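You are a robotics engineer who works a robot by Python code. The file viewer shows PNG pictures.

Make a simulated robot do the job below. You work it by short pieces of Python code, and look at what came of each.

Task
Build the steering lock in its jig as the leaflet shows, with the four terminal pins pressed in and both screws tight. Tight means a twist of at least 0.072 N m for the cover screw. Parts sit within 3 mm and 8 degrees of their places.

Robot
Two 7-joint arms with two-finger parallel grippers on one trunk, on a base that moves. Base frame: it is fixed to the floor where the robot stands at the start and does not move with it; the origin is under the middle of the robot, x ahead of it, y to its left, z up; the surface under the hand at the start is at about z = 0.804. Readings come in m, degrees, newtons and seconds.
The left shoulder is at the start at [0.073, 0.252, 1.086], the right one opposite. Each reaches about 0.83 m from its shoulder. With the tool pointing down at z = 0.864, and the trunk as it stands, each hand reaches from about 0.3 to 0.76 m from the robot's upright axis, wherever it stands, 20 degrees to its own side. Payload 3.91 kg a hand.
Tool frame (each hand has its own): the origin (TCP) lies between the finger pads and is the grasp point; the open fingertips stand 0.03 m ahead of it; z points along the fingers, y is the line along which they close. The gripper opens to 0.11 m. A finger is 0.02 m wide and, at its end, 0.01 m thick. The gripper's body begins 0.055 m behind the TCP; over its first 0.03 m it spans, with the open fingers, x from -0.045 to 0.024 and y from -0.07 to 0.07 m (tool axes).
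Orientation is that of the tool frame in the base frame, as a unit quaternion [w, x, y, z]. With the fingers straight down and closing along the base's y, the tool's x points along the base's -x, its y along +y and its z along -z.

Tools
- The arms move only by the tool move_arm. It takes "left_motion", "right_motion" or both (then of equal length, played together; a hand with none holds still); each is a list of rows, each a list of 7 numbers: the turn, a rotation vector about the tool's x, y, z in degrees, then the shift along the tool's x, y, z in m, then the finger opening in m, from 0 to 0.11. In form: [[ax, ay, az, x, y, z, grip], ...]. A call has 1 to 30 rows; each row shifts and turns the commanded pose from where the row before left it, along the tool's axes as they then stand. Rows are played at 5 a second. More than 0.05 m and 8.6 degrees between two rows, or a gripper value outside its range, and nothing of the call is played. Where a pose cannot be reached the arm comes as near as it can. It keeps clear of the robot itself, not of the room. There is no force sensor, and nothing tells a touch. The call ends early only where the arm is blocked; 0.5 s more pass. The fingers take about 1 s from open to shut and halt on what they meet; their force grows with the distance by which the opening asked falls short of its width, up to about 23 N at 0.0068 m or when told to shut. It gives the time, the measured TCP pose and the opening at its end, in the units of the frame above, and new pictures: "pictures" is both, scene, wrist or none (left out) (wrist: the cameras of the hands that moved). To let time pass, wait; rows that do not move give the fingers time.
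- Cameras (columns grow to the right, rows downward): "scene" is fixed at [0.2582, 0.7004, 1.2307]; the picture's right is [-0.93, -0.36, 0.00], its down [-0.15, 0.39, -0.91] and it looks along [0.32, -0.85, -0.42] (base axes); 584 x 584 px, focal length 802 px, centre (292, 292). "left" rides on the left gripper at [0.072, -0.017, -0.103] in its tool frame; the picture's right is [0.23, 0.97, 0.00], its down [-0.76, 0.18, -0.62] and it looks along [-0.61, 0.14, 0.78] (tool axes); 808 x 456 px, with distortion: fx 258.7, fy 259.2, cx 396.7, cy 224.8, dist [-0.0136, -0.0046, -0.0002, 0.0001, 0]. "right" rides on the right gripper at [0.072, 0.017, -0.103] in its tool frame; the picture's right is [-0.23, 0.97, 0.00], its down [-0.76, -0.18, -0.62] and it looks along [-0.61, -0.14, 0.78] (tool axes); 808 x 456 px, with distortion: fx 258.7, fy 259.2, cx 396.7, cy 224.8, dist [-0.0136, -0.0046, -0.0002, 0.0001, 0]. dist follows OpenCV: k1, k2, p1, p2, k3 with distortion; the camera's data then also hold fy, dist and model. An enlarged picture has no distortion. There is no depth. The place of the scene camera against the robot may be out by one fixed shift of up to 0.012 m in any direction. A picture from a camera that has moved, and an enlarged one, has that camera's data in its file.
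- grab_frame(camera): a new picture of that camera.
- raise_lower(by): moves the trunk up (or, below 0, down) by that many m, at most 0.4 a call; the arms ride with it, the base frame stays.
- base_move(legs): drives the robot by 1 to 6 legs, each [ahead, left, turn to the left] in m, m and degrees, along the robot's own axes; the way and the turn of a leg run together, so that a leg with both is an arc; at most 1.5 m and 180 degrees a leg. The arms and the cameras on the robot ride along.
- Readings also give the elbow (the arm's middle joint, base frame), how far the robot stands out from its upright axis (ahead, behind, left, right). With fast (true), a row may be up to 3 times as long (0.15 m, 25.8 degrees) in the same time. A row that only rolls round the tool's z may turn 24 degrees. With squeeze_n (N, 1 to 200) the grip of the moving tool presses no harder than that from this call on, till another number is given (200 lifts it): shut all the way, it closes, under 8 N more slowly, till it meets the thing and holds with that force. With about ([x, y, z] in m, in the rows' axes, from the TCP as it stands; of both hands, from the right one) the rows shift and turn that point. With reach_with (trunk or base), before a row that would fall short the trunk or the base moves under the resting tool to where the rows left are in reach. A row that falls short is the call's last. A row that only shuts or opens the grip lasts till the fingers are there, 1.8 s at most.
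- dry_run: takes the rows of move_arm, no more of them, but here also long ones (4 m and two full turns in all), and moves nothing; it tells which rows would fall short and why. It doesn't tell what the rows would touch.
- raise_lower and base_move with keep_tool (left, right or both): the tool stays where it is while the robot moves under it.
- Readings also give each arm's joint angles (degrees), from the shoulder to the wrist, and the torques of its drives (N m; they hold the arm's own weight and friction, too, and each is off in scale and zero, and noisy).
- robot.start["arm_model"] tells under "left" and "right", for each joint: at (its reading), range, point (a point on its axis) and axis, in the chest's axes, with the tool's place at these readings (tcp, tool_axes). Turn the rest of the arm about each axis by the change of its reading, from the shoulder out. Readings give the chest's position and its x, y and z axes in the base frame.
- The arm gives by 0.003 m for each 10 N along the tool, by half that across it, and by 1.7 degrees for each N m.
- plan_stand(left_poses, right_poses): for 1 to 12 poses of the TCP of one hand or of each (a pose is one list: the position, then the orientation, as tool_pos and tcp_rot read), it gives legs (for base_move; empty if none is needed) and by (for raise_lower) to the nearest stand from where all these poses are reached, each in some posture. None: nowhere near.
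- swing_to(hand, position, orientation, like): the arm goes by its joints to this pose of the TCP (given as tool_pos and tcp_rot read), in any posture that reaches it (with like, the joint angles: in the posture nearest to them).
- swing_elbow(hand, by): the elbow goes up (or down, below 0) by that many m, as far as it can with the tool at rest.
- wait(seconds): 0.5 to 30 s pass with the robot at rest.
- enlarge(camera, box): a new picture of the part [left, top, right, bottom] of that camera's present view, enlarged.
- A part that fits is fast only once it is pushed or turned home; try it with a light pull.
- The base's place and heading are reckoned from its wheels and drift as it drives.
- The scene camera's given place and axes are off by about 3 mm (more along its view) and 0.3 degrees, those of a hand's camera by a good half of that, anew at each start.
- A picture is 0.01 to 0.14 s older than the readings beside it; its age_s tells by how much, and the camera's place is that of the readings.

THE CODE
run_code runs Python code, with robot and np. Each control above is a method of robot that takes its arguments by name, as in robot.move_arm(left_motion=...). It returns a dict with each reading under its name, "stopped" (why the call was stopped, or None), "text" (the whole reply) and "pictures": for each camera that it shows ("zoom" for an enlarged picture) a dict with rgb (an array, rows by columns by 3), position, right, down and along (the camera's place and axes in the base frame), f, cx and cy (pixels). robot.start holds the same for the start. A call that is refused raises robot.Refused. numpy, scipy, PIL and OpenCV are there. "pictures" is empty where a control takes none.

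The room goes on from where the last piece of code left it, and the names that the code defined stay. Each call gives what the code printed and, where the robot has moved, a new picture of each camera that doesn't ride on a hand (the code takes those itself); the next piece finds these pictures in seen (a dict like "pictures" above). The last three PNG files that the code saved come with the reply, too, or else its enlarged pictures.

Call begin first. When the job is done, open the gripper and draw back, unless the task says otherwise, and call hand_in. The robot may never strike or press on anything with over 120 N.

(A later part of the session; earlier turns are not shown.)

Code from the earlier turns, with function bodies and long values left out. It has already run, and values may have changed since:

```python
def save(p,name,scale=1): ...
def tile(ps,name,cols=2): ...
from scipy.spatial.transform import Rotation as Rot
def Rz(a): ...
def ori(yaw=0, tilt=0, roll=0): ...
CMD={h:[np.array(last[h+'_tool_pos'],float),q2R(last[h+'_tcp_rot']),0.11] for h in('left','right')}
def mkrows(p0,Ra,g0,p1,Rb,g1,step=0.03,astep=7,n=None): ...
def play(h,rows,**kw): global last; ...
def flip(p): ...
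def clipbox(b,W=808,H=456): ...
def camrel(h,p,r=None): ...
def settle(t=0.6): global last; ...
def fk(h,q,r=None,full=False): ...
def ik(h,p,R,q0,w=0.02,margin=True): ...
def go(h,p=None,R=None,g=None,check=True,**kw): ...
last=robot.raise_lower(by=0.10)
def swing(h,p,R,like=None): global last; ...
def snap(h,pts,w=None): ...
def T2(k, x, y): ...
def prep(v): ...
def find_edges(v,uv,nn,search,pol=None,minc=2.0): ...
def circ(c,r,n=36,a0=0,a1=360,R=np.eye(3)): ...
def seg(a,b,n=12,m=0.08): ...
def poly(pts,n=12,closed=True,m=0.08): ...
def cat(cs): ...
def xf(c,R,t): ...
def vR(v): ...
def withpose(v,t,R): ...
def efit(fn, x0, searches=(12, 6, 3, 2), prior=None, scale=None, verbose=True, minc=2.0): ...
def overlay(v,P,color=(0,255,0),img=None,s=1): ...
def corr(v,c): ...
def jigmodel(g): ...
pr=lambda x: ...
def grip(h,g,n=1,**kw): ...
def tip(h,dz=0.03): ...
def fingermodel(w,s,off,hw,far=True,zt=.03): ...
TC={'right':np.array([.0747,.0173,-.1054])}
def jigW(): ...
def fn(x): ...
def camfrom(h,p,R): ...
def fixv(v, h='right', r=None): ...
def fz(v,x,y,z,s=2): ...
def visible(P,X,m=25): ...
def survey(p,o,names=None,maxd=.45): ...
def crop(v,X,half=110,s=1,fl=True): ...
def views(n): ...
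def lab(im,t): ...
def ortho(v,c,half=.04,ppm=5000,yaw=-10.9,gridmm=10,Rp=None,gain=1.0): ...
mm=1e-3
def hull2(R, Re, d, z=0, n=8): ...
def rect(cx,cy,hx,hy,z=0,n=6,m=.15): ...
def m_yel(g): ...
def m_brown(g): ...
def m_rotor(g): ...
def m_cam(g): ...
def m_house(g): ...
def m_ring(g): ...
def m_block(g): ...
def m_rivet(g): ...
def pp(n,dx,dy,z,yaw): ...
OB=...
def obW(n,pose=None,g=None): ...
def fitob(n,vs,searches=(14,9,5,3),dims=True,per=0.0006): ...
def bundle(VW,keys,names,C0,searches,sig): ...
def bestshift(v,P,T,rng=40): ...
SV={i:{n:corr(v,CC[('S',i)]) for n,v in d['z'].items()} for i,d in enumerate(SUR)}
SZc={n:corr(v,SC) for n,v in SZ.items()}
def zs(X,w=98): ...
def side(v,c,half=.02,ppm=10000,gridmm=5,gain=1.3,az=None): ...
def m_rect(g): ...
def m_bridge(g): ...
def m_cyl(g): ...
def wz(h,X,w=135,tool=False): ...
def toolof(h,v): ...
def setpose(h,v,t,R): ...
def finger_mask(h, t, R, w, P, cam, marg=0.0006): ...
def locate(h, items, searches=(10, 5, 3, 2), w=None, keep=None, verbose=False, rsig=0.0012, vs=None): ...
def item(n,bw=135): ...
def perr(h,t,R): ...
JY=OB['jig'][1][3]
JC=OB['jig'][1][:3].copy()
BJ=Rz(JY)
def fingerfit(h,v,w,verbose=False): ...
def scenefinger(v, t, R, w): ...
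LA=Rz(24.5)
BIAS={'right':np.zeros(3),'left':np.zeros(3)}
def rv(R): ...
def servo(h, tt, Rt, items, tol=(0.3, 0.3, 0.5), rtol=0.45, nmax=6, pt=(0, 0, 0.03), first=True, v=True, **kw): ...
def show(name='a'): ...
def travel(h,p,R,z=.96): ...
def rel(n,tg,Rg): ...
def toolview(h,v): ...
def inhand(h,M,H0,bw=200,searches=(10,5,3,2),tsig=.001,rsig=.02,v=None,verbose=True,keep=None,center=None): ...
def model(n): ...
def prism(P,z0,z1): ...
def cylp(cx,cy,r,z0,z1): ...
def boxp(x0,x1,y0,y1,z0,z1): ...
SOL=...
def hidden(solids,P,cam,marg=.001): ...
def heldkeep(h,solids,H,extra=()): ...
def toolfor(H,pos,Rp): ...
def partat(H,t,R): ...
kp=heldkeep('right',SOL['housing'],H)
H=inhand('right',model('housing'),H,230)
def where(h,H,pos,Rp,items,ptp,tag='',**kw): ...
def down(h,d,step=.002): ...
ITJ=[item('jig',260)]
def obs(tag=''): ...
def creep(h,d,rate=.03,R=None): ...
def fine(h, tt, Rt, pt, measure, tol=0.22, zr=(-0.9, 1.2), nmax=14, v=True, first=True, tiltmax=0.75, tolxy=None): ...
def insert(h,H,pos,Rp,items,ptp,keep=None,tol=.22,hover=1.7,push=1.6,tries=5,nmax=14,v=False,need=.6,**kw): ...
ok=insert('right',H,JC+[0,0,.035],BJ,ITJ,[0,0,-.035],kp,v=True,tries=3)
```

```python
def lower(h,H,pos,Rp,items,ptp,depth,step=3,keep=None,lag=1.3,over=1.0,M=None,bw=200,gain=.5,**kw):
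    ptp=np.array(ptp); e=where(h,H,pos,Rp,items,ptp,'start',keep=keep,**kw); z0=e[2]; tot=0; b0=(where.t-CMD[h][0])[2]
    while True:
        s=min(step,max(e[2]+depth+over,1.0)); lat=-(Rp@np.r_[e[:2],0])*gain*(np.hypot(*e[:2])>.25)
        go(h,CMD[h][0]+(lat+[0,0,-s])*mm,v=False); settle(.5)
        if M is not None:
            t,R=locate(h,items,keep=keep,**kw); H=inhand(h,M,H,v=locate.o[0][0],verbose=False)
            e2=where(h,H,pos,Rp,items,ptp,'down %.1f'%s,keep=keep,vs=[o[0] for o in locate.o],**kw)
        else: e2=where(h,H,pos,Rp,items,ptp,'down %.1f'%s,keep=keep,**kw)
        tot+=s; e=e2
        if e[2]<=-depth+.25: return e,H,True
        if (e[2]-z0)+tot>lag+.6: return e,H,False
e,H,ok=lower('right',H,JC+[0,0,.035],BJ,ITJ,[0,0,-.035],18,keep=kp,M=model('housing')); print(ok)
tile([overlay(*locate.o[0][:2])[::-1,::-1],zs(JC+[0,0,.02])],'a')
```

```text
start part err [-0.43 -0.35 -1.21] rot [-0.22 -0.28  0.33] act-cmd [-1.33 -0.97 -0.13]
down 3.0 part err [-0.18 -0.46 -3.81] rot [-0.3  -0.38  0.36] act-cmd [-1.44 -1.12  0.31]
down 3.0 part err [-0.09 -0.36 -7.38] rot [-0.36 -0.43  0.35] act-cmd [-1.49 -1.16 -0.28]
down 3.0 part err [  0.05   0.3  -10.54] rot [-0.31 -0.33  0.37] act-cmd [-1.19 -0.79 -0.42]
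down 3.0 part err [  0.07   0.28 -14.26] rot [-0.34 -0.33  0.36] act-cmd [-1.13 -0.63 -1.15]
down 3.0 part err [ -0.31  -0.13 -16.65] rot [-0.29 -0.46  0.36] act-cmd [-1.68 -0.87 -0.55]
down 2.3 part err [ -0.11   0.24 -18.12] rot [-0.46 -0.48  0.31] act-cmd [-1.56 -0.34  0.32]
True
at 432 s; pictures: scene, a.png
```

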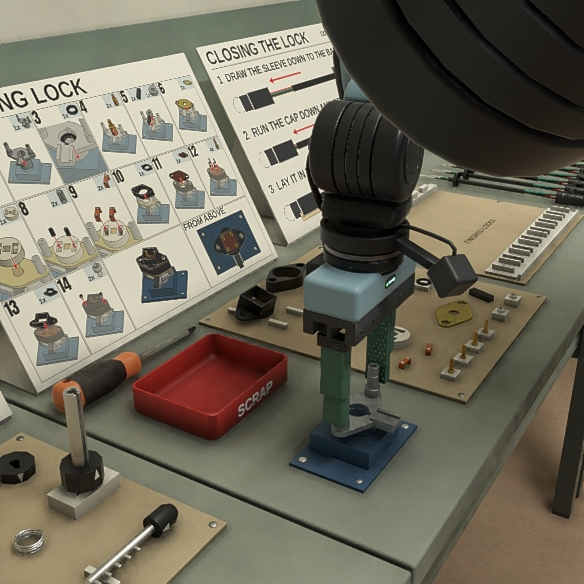

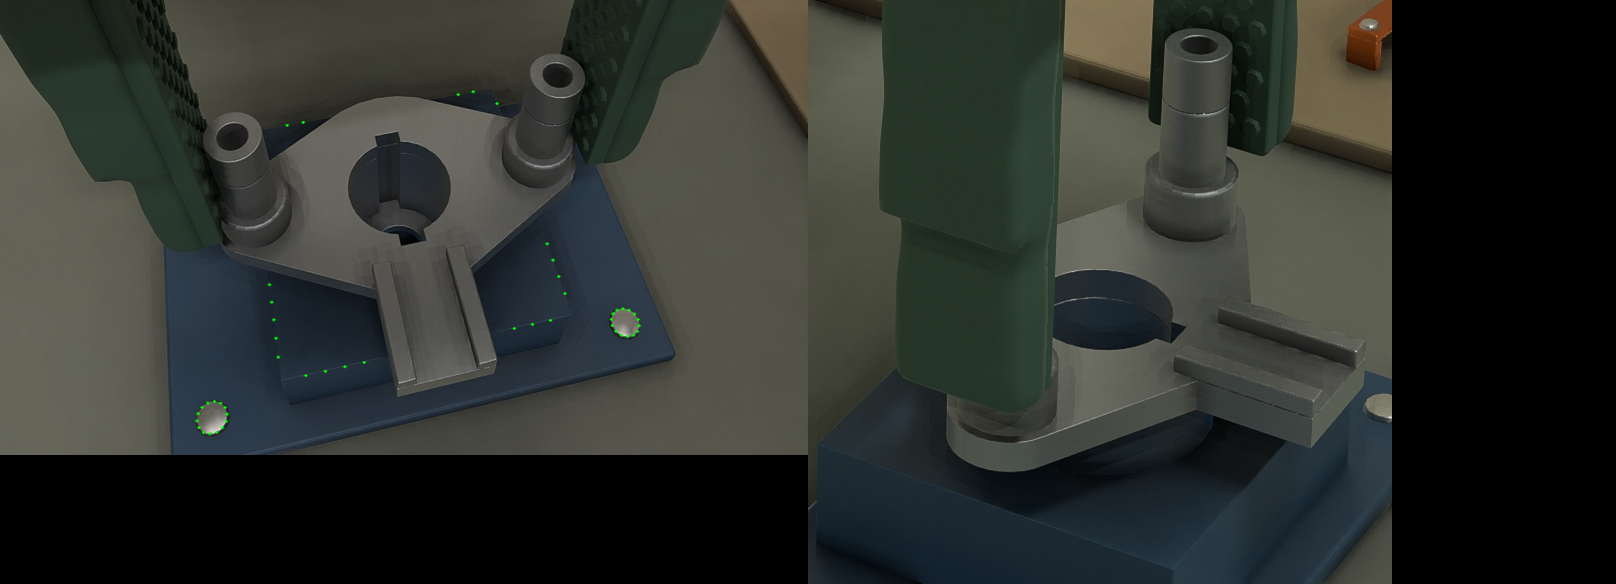

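```python
down('right',1.5); where('right',H,JC+[0,0,.035],BJ,ITJ,np.array([0,0,-.035]),'extra',keep=kp)
grip('right',.082); settle(.5)
go('right',CMD['right'][0]+[0,0,.035],v=False); grip('right',.11); settle(.5)
HP=[JC+[0,0,.017],BJ.copy()]   # housing pose (flange top centre)
def wsol(n,pose): return [s@pose[1].T+pose[0] for s in SOL[n]]
def fitworld(M,pose,vs,searches=(8,4,2),solids=(),tsig=.001,rsig=.02,verbose=True,h='right',marg=.0005):
    t0,R0_=pose; Ms=[]
    for v in vs:
        prep(v); P,T=xf(M,R0_,t0); k=~hidden(list(solids),P,v['position'],marg)
        if v['rgb'].shape[1]==808: 
            t,R=toolof(v.get('h',h),v); k&=~finger_mask(h,t,R,v.get('w',last[h+'_grip_width']),P,v['position'])
        Ms.append((M[0][k],M[1][k]))
    f=lambda x:(t0+x[:3],Rot.from_rotvec(x[3:]).as_matrix()@R0_)
    def fn(x):
        t,R=f(x); return [(v,*xf(m,R,t)) for v,m in zip(vs,Ms) if len(m[0])]
    x=efit(fn,np.zeros(6),searches,prior=lambda x:np.r_[x[:3]/tsig,x[3:]/rsig]*.5,verbose=verbose,scale=.001)
    fitworld.o=fn(x); t,R=f(x)
    if verbose: print('pose rel jig',(BJ.T@(t-JC)*1000).round(2),'rot',rv(BJ.T@R).round(2),'sd',(efit.sd*np.r_[[1000]*3,[57.3]*3]).round(2))
    return [t,R]
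def jigview(extra=(),bw=260,h='right'):
    sol=wsol('housing',HP)+list(extra)
    t,R=locate(h,[item('jig',bw)],keep=lambda P,cam:~hidden(sol,P,cam,.0015)); jigview.pose=(t,R)
    v=locate.o[0][0]; v['w']=last[h+'_grip_width']; v['h']=h; return v
v1=jigview(); sv=zs(JC+[0,0,.025])
HP=fitworld(model('housing'),HP,[v1,sv])
tile([overlay(*fitworld.o[0][:2])[::-1,::-1],overlay(*fitworld.o[1][:2])],'a')
```

```text
extra part err [ -0.09   0.24 -18.08] rot [-0.2  -0.7   0.33] act-cmd [-1.89 -0.63  1.87]
grip 0.0817
grip 0.1099
fit n 282 med 0.18 inl 0.97
pose rel jig [-0.31  0.28 17.02] rot [ 0.16 -0.08  0.32] sd [0.01 0.01 0.01 0.02 0.03 0.02]
at 436 s; pictures: scene, a.png
```

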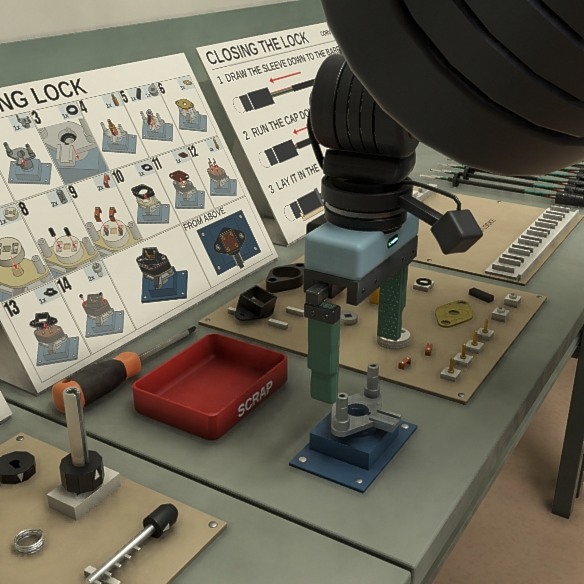

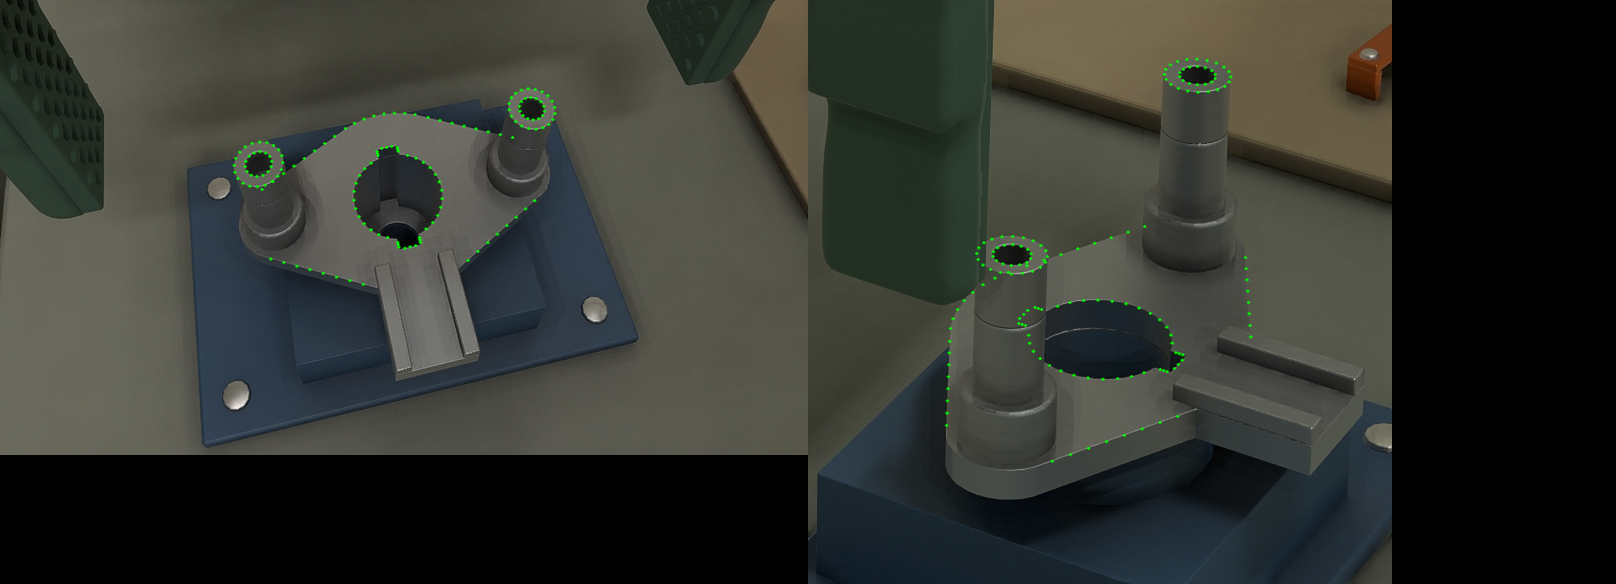

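```python
def silcyl(cam,r,z0,z1,c=(0,0),inner=False,n=16,sides=False,gap=12,topall=False):
    az=np.degrees(np.arctan2(cam[1]-c[1],cam[0]-c[0])); zn,zf=(z1,z0) if inner else (z0,z1)
    cs=[circ((*c,zn),r,n,az-90+gap,az+90-gap),circ((*c,zf),r,n,az+90+gap,az+270-gap)]
    if topall and not inner: cs.append(circ((*c,z1),r,n,az-90+gap,az+90-gap))
    if sides:
        dd=np.hypot(cam[0]-c[0],cam[1]-c[1]); b=np.degrees(np.arccos(min(r/dd,1)))
        for s in(1,-1):
            a=np.radians(az+s*b); q=np.array(c)+r*np.array([np.cos(a),np.sin(a)]); cs.append(seg((*q,z0),(*q,z1),max(4,int(abs(z1-z0)*1500)),.12))
    return cs
def m_ring2(cam,g): return cat(silcyl(cam,g[0],-g[2],0)+silcyl(cam,g[1],-g[2],0,inner=True,n=10))
vs=[SV[i]['ring'] for i in (2,3,8,9,10)]+[SZc['ring']]
for v in vs: prep(v)
c0=OB['ring'][1][:3].copy(); c0[2]=.8127
def fn(x): return [(v,*xf(m_ring2(v['position']-c0,x[3:]),np.eye(3),x[:3])) for v in vs]
x=efit(fn,np.r_[c0,.0098,.0055,.0022],(8,4,2),scale=.001); print(x[:3],x[3:]*1000)
RINGC=x[:3].copy(); RINGG=x[3:].copy()
SOL['ring']=[cylp(0,0,RINGG[0],-RINGG[2],0)]
tile([crop(dict(v,rgb=overlay(v,P)),RINGC,130) for v,P,T in fn(x)],'a',6)
Rp=ori(JY+90)
grip('right',.03)
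travel('right',RINGC+[0,0,.045],Rp,z=.94); settle(.5)
def ringitem():
    p,R,_=CMD['right']; cam=p+R@TC['right']; return [(RINGC,135,xf(m_ring2(cam-RINGC,RINGG),np.eye(3),RINGC))]
t,R=locate('right',ringitem(),verbose=True); print(perr('right',t,R),locate.sd*1000)
tile([overlay(*locate.o[0][:2])[::-1,::-1],zs(RINGC+[0,0,.01])],'b')
```

```text
fit n 308 med 0.25 inl 0.95
[ 0.4331 -0.222   0.8139] [9.716  5.5222 2.0956]
grip 0.0302
fit n 56 med 0.11 inl 1.0
(array([-0.51, -0.97,  1.03]), array([-0.18, -0.22,  0.18])) [0.0269 0.053  0.1163 0.7177 0.7149 0.72  ]
at 444 s; pictures: scene, a.png, b.png
```

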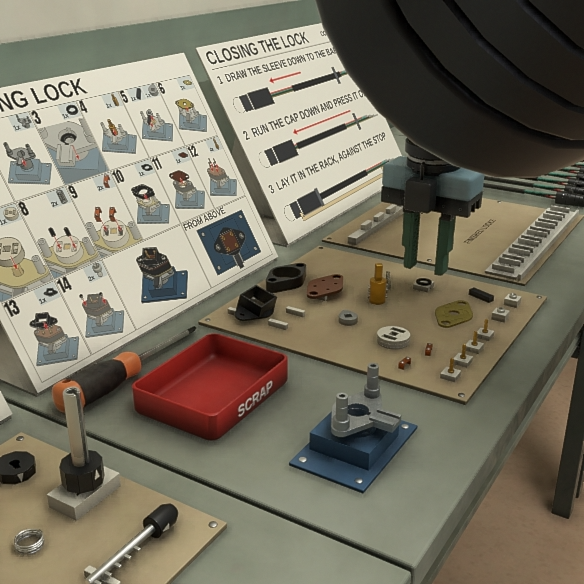

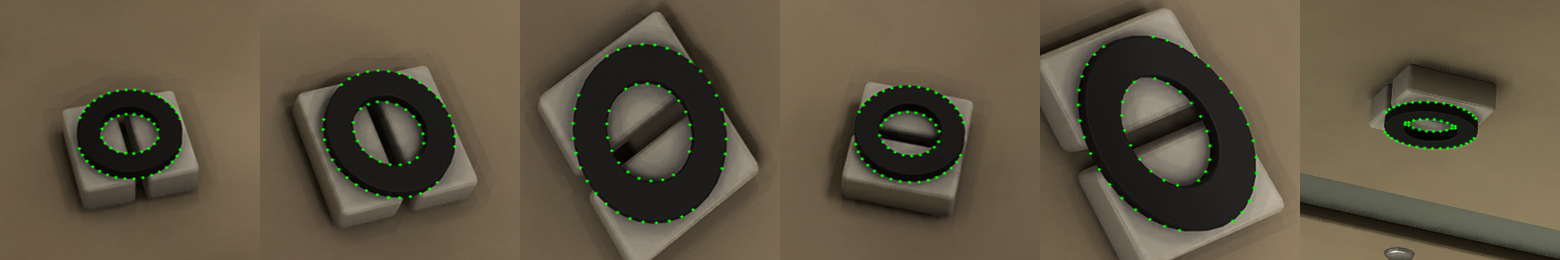

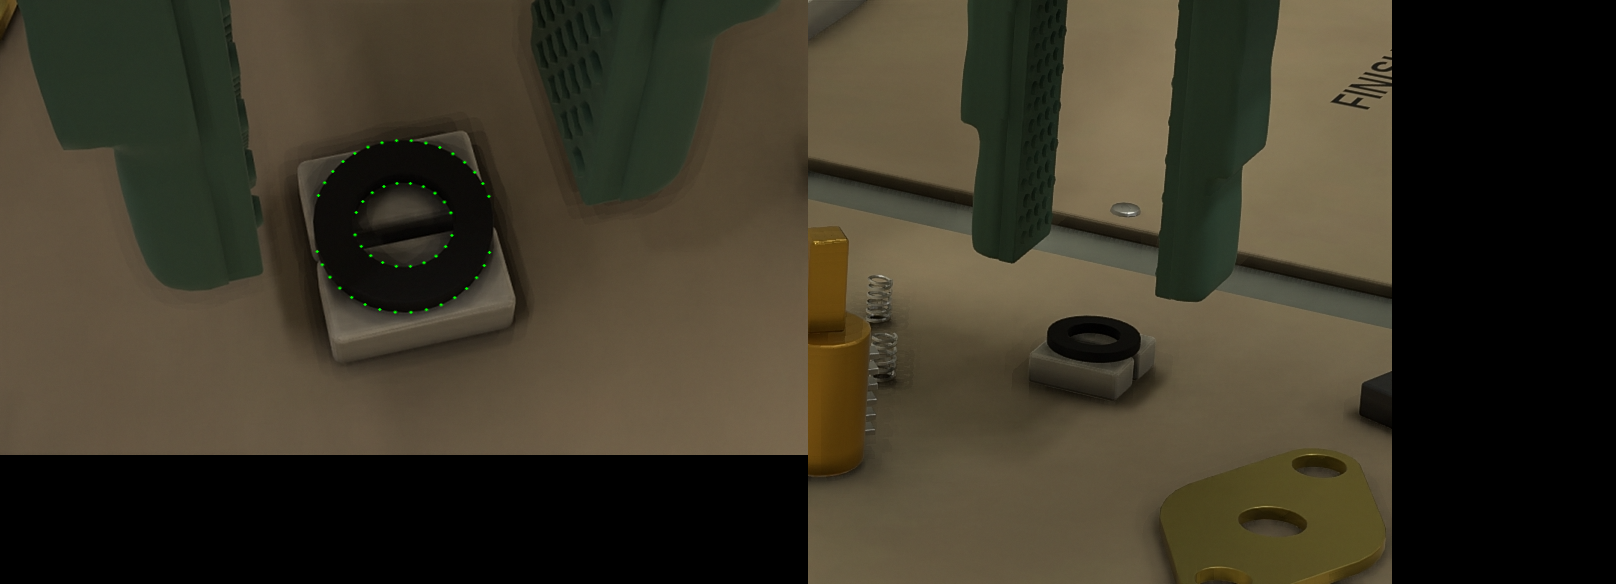

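```python
t,R,ok=servo('right',RINGC+[0,0,.032],Rp,ringitem(),tol=(.7,.7,1.5))
for k in range(9):
    zt=(t+R[:,2]*.03)[2]
    down('right',3 if zt>.810 else 1); t,R=locate('right',ringitem()); zt=(t+R[:,2]*.03)[2]
    print('tip z %.2f'%(zt*1000),perr('right',t,R))
    if CMD['right'][0][2]+BIAS['right'][2]-.03<.8025: break
tile([overlay(*locate.o[0][:2])[::-1,::-1],zs(RINGC,60)],'a')
go('right',CMD['right'][0]+[0,0,.01],v=False)
```

```text
err [ 1.13 -0.01 -1.91] rot [-0.19 -0.22  0.16]
  err [-0.27 -0.29  0.09] rot [-0.22 -0.26  0.13]
tip z 812.14 (array([-1.21, -2.26,  0.18]), array([-0.36, -0.32,  0.19]))
tip z 808.87 (array([-1.25, -1.19, -0.09]), array([-0.3 , -0.28,  0.21]))
tip z 808.34 (array([-0.48, -1.16,  0.38]), array([-0.31, -0.23,  0.29]))
tip z 807.31 (array([-0.47, -1.23,  0.35]), array([-0.26, -0.11,  0.17]))
tip z 805.29 (array([ 0.37, -0.82, -0.67]), array([-0.37, -0.35,  0.21]))
tip z 805.35 (array([ 0.33, -0.82,  0.39]), array([-0.37, -0.35,  0.22]))
tip z 805.13 (array([ 0.15, -0.86,  1.17]), array([-0.28, -0.4 ,  0.18]))
tip z 804.94 (array([ 0.46, -0.97,  1.98]), array([ 0.03, -0.12,  0.11]))
tip z 804.93 (array([ 0.3 , -0.95,  2.97]), array([ 0.07, -0.16,  0.11]))
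at 456 s; pictures: scene, a.png
```

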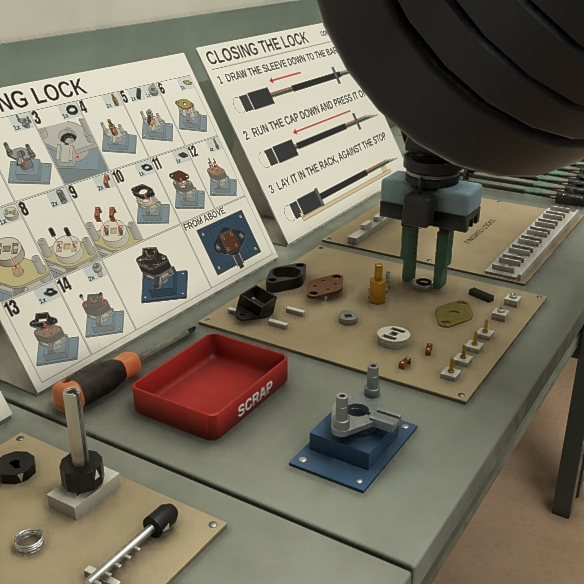

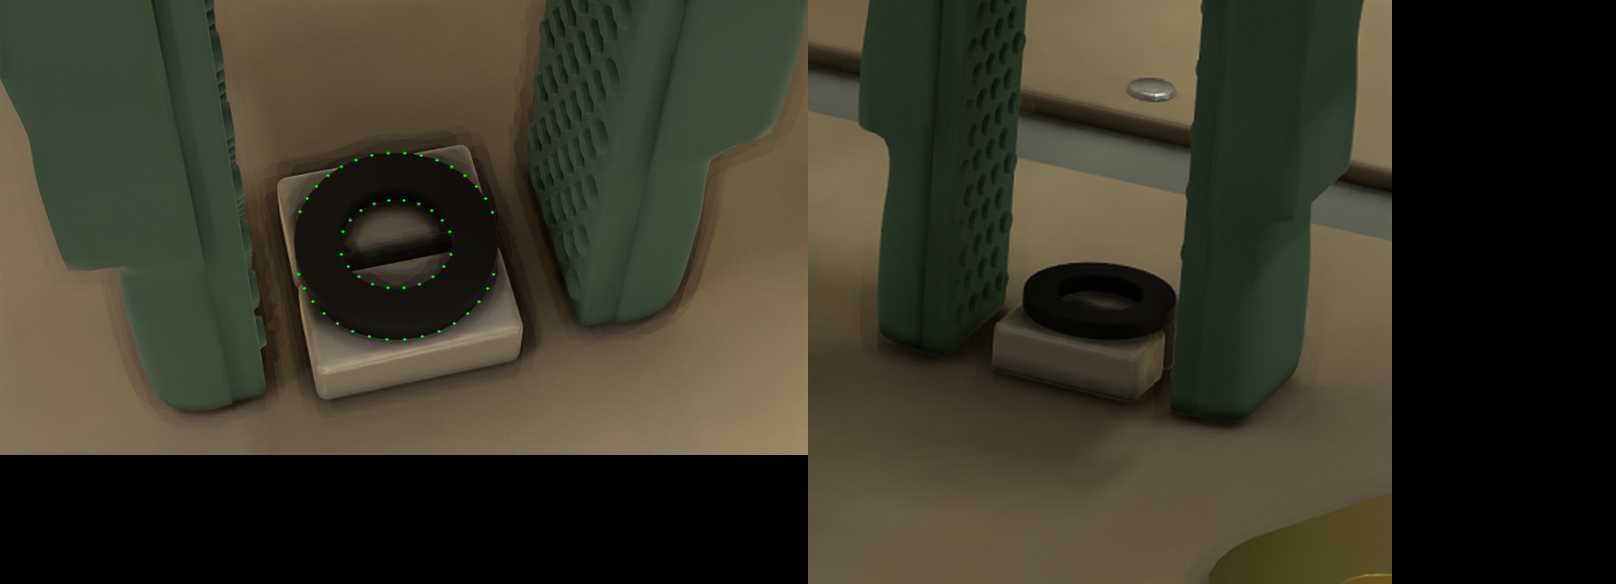

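```python
TIP=.0304
grip('right',.025)
tt=RINGC+[0,0,-.0015+TIP]
t,R,ok=fine('right',tt,Rp,(0,0,.03),lambda:locate('right',ringitem()),tolxy=(.8,.35),zr=(-.4,.4),nmax=20); print(ok)
if ok:
    Hr=(R.T@(RINGC-t),R.T@np.eye(3))
    grip('right',.016,squeeze_n=4); settle(1); print(last['right_grip_width'])
    def Mring(H): return m_ring2(H[1].T@(TC['right']-H[0]),RINGG)
    Hr=inhand('right',Mring(Hr),Hr,135)
    tile([overlay(*inhand.o[0][:2])[::-1,::-1],zs(RINGC,60)],'a')
```

```text
grip 0.025
  e [ 0.24  0.04 -0.5 ] rot [-0.22 -0.06  0.19]
  e [ 0.28  0.06 -0.57] rot [-0.21  0.41  0.13]
  e [0.25 0.12 0.63] rot [-0.27  0.36  0.11]
  e [ 0.27  0.09 -0.6 ] rot [-0.18  0.4   0.1 ]
  e [0.39 1.15 0.58] rot [-0.13  0.34  0.14]
  e [ 0.03 -0.02 -0.52] rot [-0.25 -0.53  0.2 ]
  e [ 0.01 -0.08  0.58] rot [-0.43 -0.59  0.15]
  e [ 0.04 -0.03 -0.58] rot [-0.26 -0.56  0.13]
  e [ 0.07 -0.05  0.54] rot [-0.38 -0.62  0.13]
  e [ 0.01 -0.05 -0.54] rot [-0.33 -0.62  0.07]
  e [ 0.13 -0.33  0.41] rot [-0.17 -0.62  0.07]
  e [ 0.05 -0.34 -0.68] rot [ 0.25 -0.72  0.12]
  e [0.11 0.64 0.38] rot [ 0.78 -0.73  0.11]
True
grip 0.0191
0.0191
fit n 31 med 0.28 inl 0.81
in hand [ 0.58 -0.43 28.5 ] shift [ 0.01 -0.15 -0.78] turn [-0.81 -3.33  0.01] sd [0.49 0.15 0.94 1.1  1.27 0.96]
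at 471 s; pictures: scene, a.png
```

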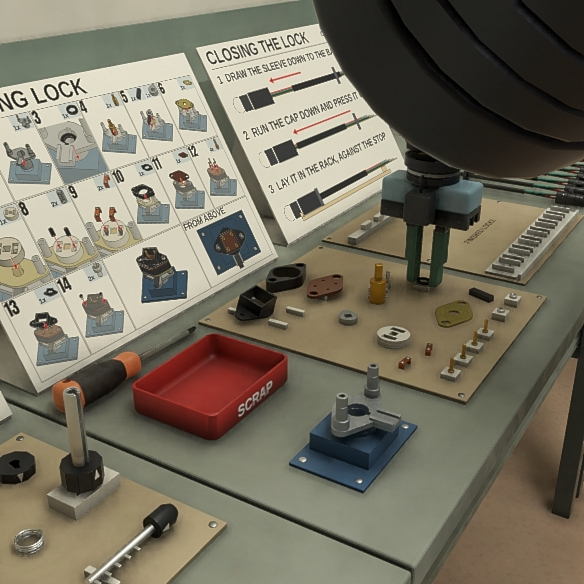

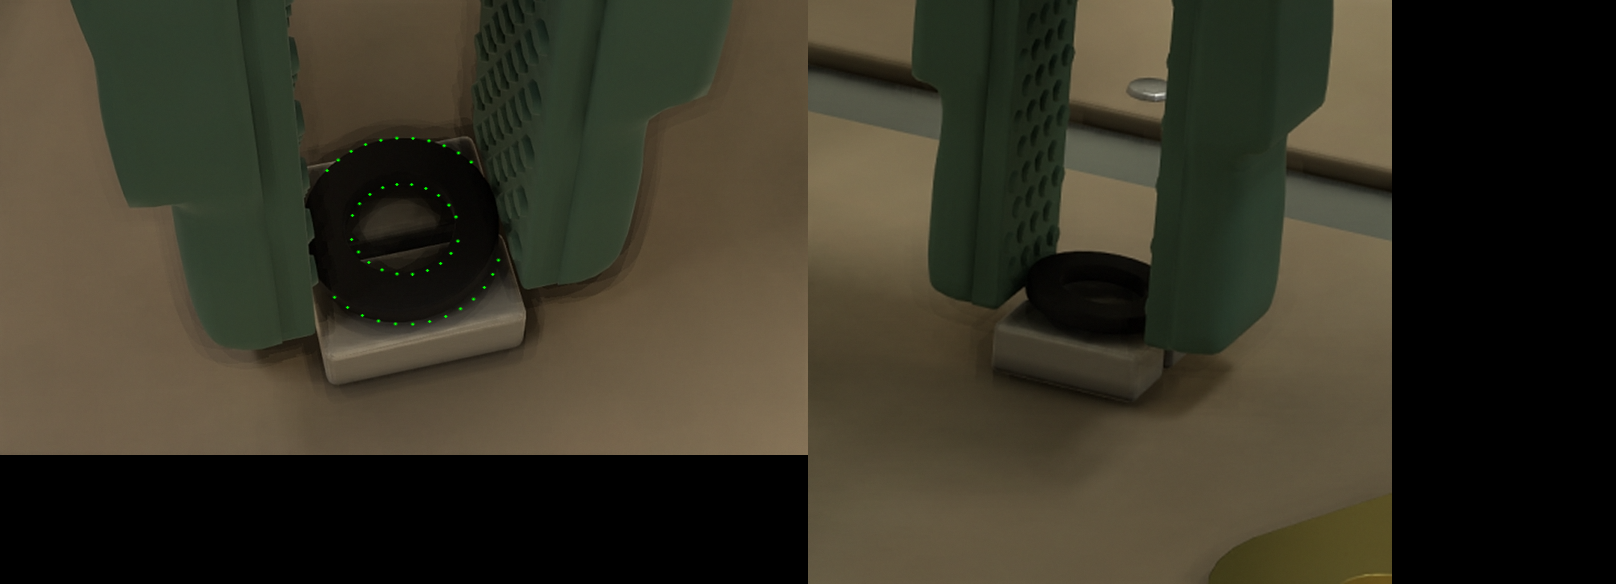

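```python
go('right',CMD['right'][0]+[0,0,.02],step=.005,v=False); settle(.5); print(last['right_grip_width'])
Hr=inhand('right',Mring(Hr),Hr,135)
sv=zs(CMD['right'][0]+[0,0,-.03],50)
tile([overlay(*inhand.o[0][:2])[::-1,::-1],sv],'a')
```

```text
0.0191
fit n 48 med 0.17 inl 0.96
in hand [ 0.3   0.06 28.56] shift [-0.29  0.49  0.06] turn [5.53 2.77 0.01] sd [0.12 0.03 0.22 0.23 0.24 0.69]
at 472 s; pictures: scene, a.png
```

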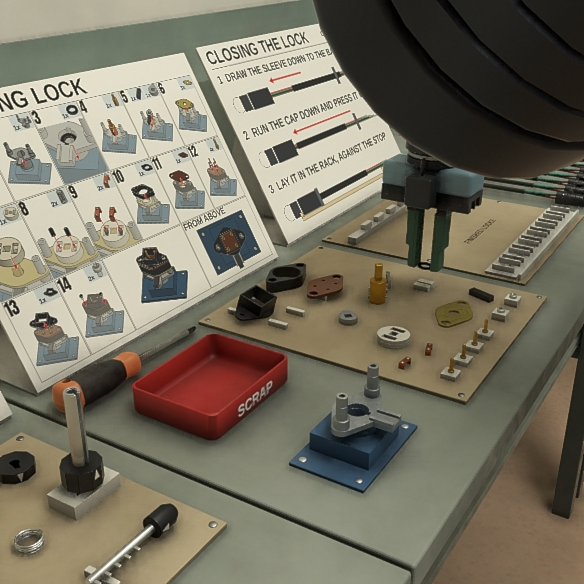

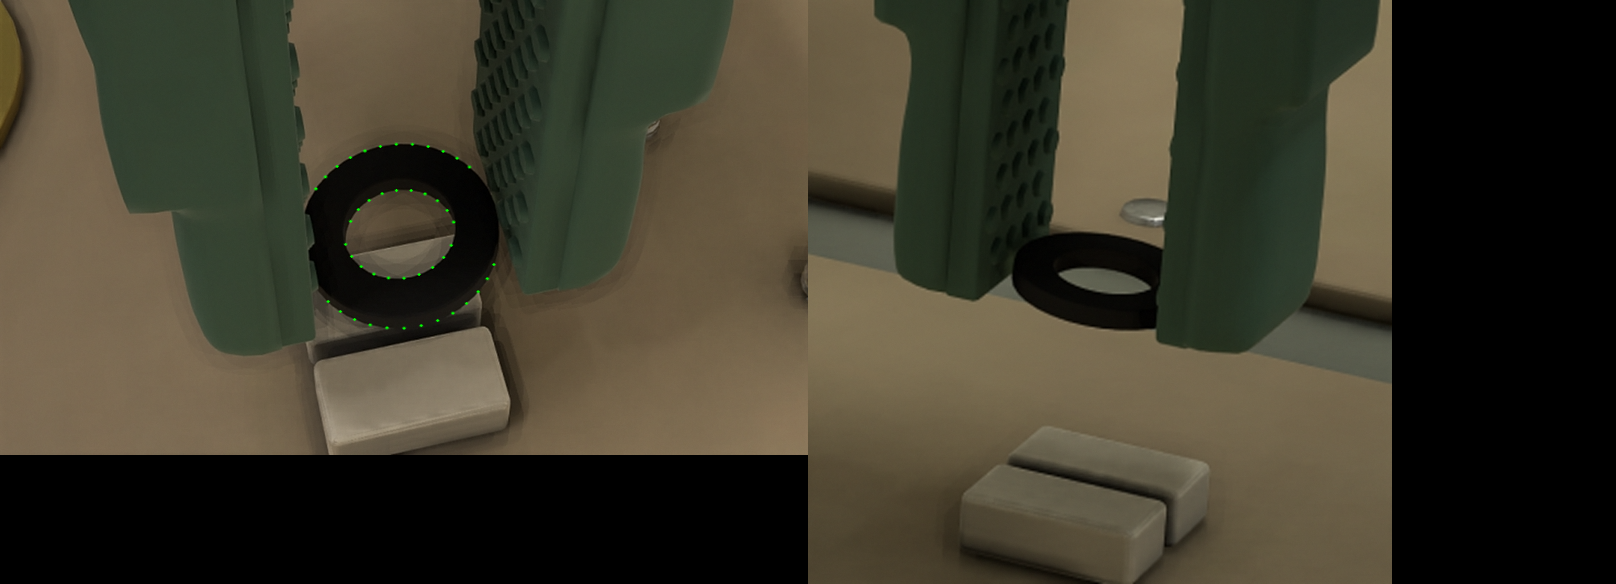

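```python
HP=[HP[0],Rz(JY+rv(BJ.T@HP[1])[2])]
def hitem(bw=200): return [(HP[0]+[0,0,.01],bw,xf(model('housing'),HP[1],HP[0]))]
def hsolids(): return wsol('housing',HP)[3:]
def shrink(s,d=.0012):
    c=s.mean(0); return c+(s-c)*np.clip(1-d/np.maximum(abs(s-c).max(0),1e-4),0,1)
def hkeep(h,solids,H,extra=()):
    hk=heldkeep(h,solids,H,extra) if solids or len(extra) else (lambda P,cam:np.ones(len(P),bool))
    hs=hsolids()
    return lambda P,cam: hk(P,cam)&((P[:,2]>HP[0][2]+.02)|~hidden(hs,P,cam,.0005))
def both(h,Mfn,H,t,R,wv,sv,searches=(6,3,2),tsig=.001,rsig=.05,solids=(),verbose=True):
    # in-hand pose from wrist view wv and scene view sv; tool at (t,R)
    t0,R0_=H; w=last[h+'_grip_width']; vs=[setpose(h,wv,t,R),sv] if wv is not None else [sv]; Ms=[]
    for v in vs:
        prep(v); pp_,Rq=partat(H,t,R); M=Mfn(Rq.T@(v['position']-pp_)); P,T=xf(M,Rq,pp_)
        k=~finger_mask(h,t,R,w,P,v['position'],.0003)&~hidden(list(solids),P,v['position'],.0003); Ms.append((M[0][k],M[1][k]))
    pose=lambda x:(t0+x[:3],Rot.from_rotvec(x[3:]).as_matrix()@R0_)
    def fn(x):
        pp_,Rq=partat(pose(x),t,R); return [(v,*xf(m,Rq,pp_)) for v,m in zip(vs,Ms) if len(m[0])]
    x=efit(fn,np.zeros(6),searches,prior=lambda x:np.r_[x[:3]/tsig,x[3:]/rsig]*.5,verbose=verbose,scale=.001)
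    both.o=fn(x); Hn=pose(x)
    if verbose: print('in hand',(Hn[0]*1000).round(2),'shift',(x[:3]*1000).round(2),'turn',np.degrees(x[3:]).round(2),'axis',Hn[1][:,2].round(3),'sd',(efit.sd*np.r_[[1000]*3,[57.3]*3]).round(2))
    return Hn
def two(o,name='a'): tile([overlay(v,P)[::-1,::-1] if v['rgb'].shape[1]==808 else overlay(v,P) for v,P,T in o],name,2)
Rp=ori(JY+90); tt=HP[0]+[0,0,TIP+.012]
travel('right',tt+[0,0,.03],Rp,z=.94)
kp=hkeep('right',SOL['ring'],Hr)
t,R,ok=servo('right',tt,Rp,hitem(),tol=(.8,.8,1),keep=kp,verbose=True); o1=locate.o[0]
sv=zs(HP[0]+[0,0,.012],70)
Hr=both('right',lambda c:m_ring2(c,RINGG),Hr,t,R,o1[0],sv,solids=hsolids())
two([o1]+both.o)
```

```text
fit n 69 med 0.15 inl 0.93
  err [ 2.25  2.29 -0.73] rot [-0.15 -0.06  0.07]
fit n 73 med 0.14 inl 0.97
  err [ 0.22 -0.96  0.5 ] rot [-0.15 -0.12  0.14]
fit n 71 med 0.11 inl 0.96
  err [ 0.25 -1.06  0.54] rot [-0.15 -0.13  0.12]
fit n 71 med 0.14 inl 0.96
  err [-0.05  0.29  0.45] rot [-0.14 -0.08  0.08]
fit n 82 med 0.17 inl 1.0
in hand [ 0.55  0.15 28.01] shift [ 0.26  0.09 -0.55] turn [0.16 0.53 0.03] axis [-0.018  0.082 -0.996] sd [0.01 0.01 0.01 0.14 0.17 1.71]
at 481 s; pictures: scene, a.png
```

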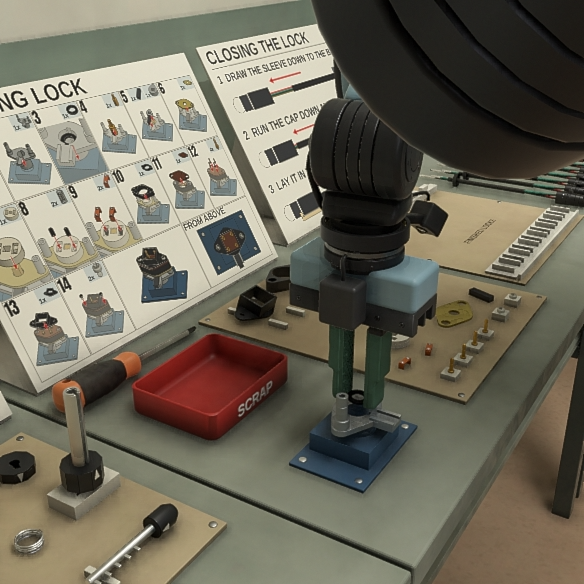

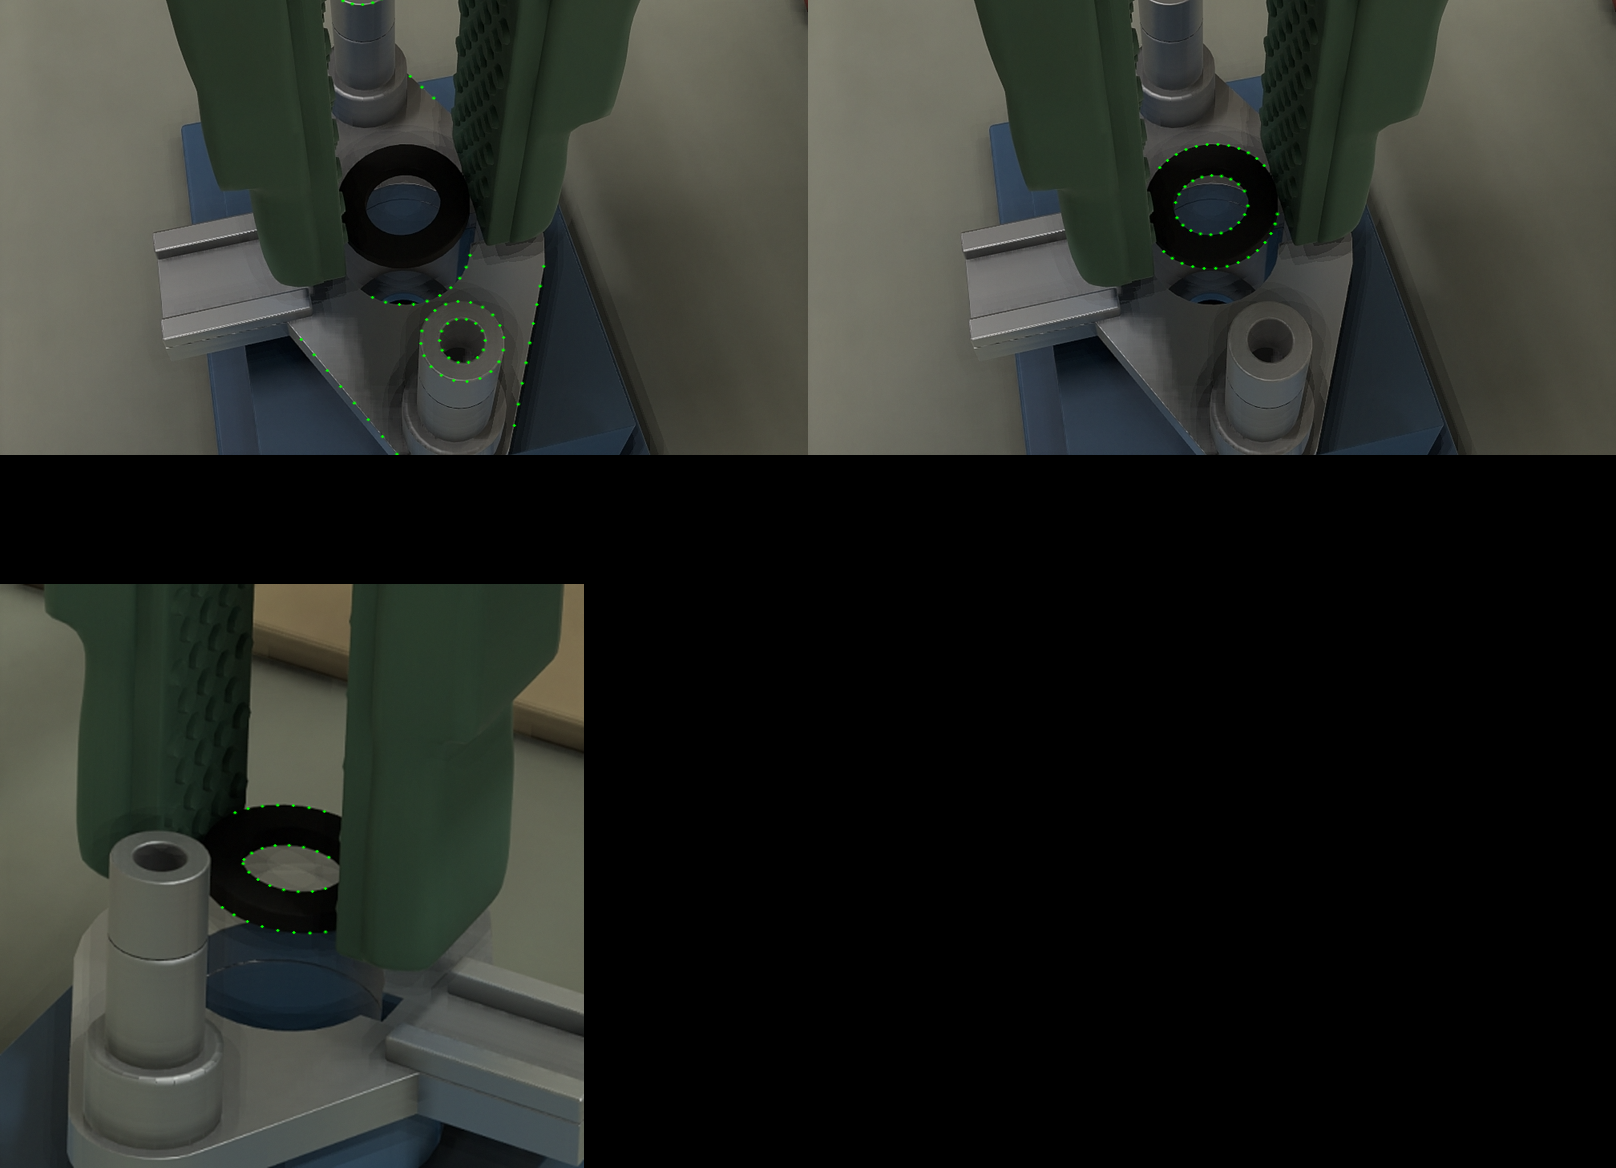

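```python
pt=np.array([.00047,.00005,.0293])
tt=HP[0]+[0,0,.0038+TIP]-Rp@np.r_[pt[:2],0]
t,R,ok=fine('right',tt,Rp,pt,lambda:locate('right',hitem(),keep=kp),tol=.2,zr=(-.7,.5),nmax=20); print(ok)
sv=zs(HP[0]+[0,0,.006],70); ims=[overlay(*locate.o[0][:2])[::-1,::-1],sv]
if ok:
    grip('right',.026); settle(.5)
    ims+=[flip(wz('right',HP[0],135)),zs(HP[0]+[0,0,.006],70)]
tile(ims,'a')
```

```text
e [-0.42  0.93 -0.66] rot [-0.14 -0.02  0.12]
  e [-0.39 -0.19  0.37] rot [-0.18 -0.43 -0.01]
  e [ 0.56 -0.22  0.24] rot [0.35 0.43 0.15]
  e [ 0.53 -0.21  0.43] rot [ 0.39 -0.01  0.07]
  e [ 0.57 -0.26 -0.61] rot [ 0.37 -0.51  0.05]
  e [-0.45  0.89  0.5 ] rot [0.42 0.45 0.12]
  e [-0.42 -0.28 -0.53] rot [ 0.34 -0.52  0.07]
  e [-0.58 -0.14 -1.02] rot [0.41 0.54 0.12]
  e [ 0.46 -0.27  0.13] rot [ 0.39 -0.47  0.1 ]
  e [-0.54 -0.17  0.08] rot [0.4  0.02 0.1 ]
  e [ 0.4  -0.09 -0.05] rot [0.41 0.55 0.09]
  e [ 0.41 -0.15  0.17] rot [ 0.38 -0.58  0.27]
  e [ 0.31 -0.09  0.03] rot [0.41 0.02 0.15]
  e [ 0.32 -0.02  0.04] rot [0.46 0.52 0.14]
  e [-0.4  -0.39  0.37] rot [ 0.37 -0.47  0.14]
  e [-0.35 -0.33  0.39] rot [-0.52  0.57  0.16]
  e [ 0.6  -0.15 -0.79] rot [-0.06  0.08  0.21]
  e [-0.54 -0.03  0.29] rot [-0.1  -0.45  0.2 ]
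  e [-0.38 -0.29  0.27] rot [-0.07  0.57  0.23]
  e [-0.27 -0.47  0.25] rot [0.4  0.12 0.07]
  e [0.43 0.63 1.01] rot [-0.4  -0.68  0.11]
False
at 501 s; pictures: scene, a.png
```

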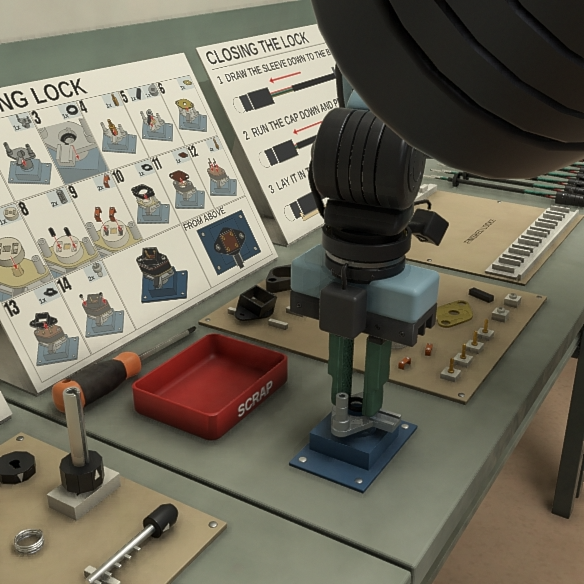

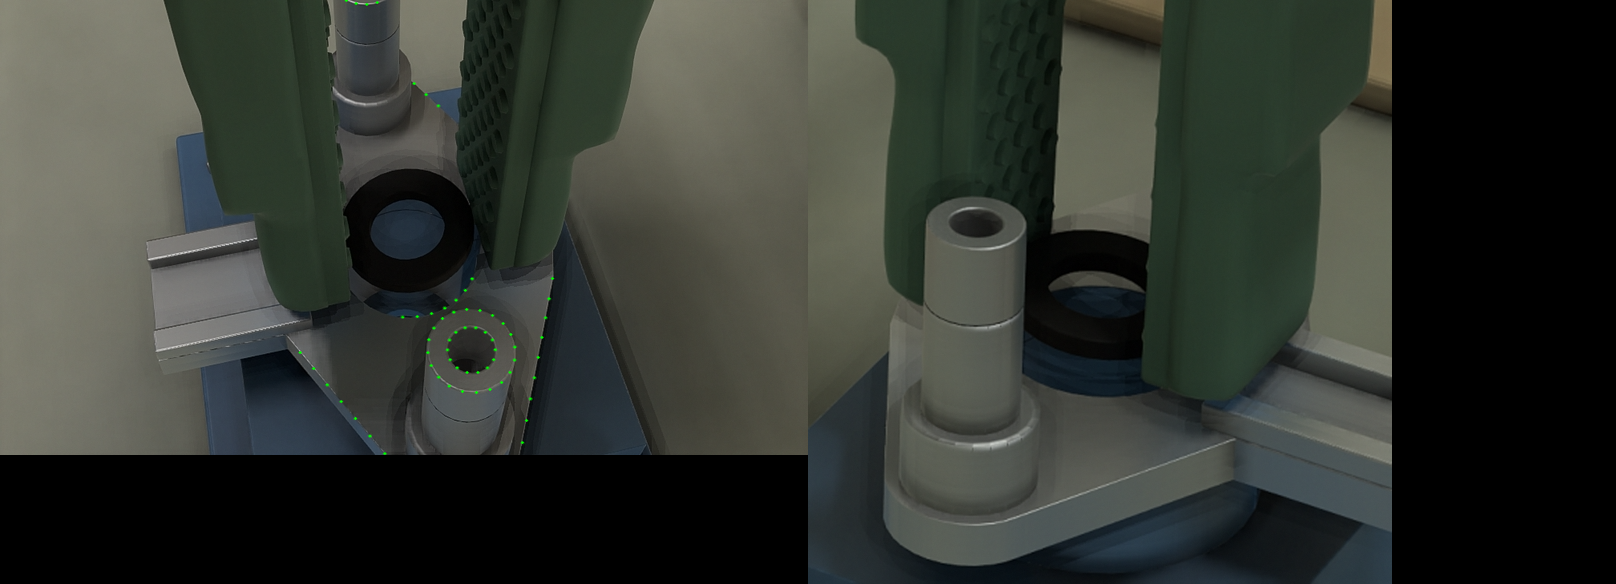

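```python
def fine(h,tt,Rt,pt,measure,tol=.22,zr=(-.9,1.2),nmax=25,v=True,first=True,tiltmax=.45,tolxy=None,exc=2.5,yawtol=.5,zfree=False):
    pt=np.array(pt); goal=tt+Rt@pt; hist=[]; log=[]
    def good(e):
        et=Rt.T@LA@e
        return np.hypot(e[0],e[1])<tol if tolxy is None else (abs(et[0])<tolxy[0] and abs(et[1])<tolxy[1])
    if first: go(h,tt-BIAS[h],Rt if Rot.from_matrix(CMD[h][1]@Rt.T).magnitude()>.02 else CMD[h][1],v=False); settle(.5)
    for k in range(nmax+1):
        t,R=measure(); e=LA.T@(t+R@pt-goal)*1000; er=LA.T@rv(R@Rt.T); p,Rc,_=CMD[h]
        hist.append(t-p); BIAS[h]=np.mean(hist[-4:],0); log.append(e)
        done=good(e) and zr[0]<=e[2]<=zr[1] and abs(er[:2]).max()<tiltmax+.1 and abs(er[2])<yawtol+.1
        if done or k==nmax: break
        w=np.where(abs(er)>[tiltmax,tiltmax,yawtol],-np.round(er/.5)*.5,0)
        en=e+np.cross(np.radians(w),LA.T@(R@(pt-[0,0,.03]))*1000); zc=(zr[0]+zr[1])/2; best=None
        for nx in(-1,0,1):
            for ny in(-1,0,1):
                n=np.r_[-np.round(en[:2])+[nx,ny],0]; c=(not good(en+n))*10+np.hypot(*(en+n)[:2])+.3*np.hypot(*n[:2])*good(en+n)
                if best is None or c<best[0]: best=(c,n)
        n=best[1]; n[2]=0 if zr[0]<=en[2]<=zr[1] else -np.round(en[2]-zc)
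        feas=good(en+n) and zr[0]<=en[2]+n[2]<=zr[1]
        Rn=Rot.from_rotvec(LA@np.radians(w)).as_matrix()@Rc; piv=Rc@[0,0,.03]-Rn@[0,0,.03]
        if feas:
            if n.any() or w.any(): go(h,p+piv+LA@n*.8*mm,Rn,v=False,check=False)
        else:
            d=np.r_[-en[:2]*.5,-(en[2]-zc)*(.5 if not zr[0]<=en[2]<=zr[1] else .2)]; p1=p+piv+LA@d*mm; g=CMD[h][2]
            up=-Rc[:,2]*exc*mm
            rows=mkrows(p,Rc,g,p1+up,Rn,g)+mkrows(p1+up,Rn,g,p1,Rn,g); CMD[h]=[p1,Rn,g]; play(h,rows)
        settle(.5)
    if v: print('fine',done,'iters',k,'e',e.round(2),'rot',er.round(2)) ; 
    fine.log=np.array(log)
    return t,R,done
t,R,ok=fine('right',tt,Rp,pt,lambda:locate('right',hitem(),keep=kp),tol=.2,zr=(-.7,.6),nmax=30); print(fine.log.round(2))
sv=zs(HP[0]+[0,0,.006],70); ims=[overlay(*locate.o[0][:2])[::-1,::-1],sv]
if ok:
    grip('right',.026); settle(.5)
    ims+=[flip(wz('right',HP[0],135)),zs(HP[0]+[0,0,.006],70)]
tile(ims,'a')
```

```text
fine True iters 12 e [ 0.13 -0.06 -0.53] rot [-0.03 -0.06  0.19]
[[ 0.38 -0.43 -0.03]
 [-0.22  0.4  -0.43]
 [ 1.33  0.09  0.38]
 [ 0.91  0.23 -0.24]
 [ 0.16 -0.7  -0.41]
 [-0.51  0.09  0.48]
 [-0.53  0.22  0.33]
 [ 0.65  0.13  0.5 ]
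 [ 0.64  0.25 -0.37]
 [ 1.19  0.54 -4.06]
 [-1.52 -0.51  2.82]
 [-0.94 -1.03 -0.48]
 [ 0.13 -0.06 -0.53]]
grip 0.0259
at 518 s; pictures: scene, a.png
```

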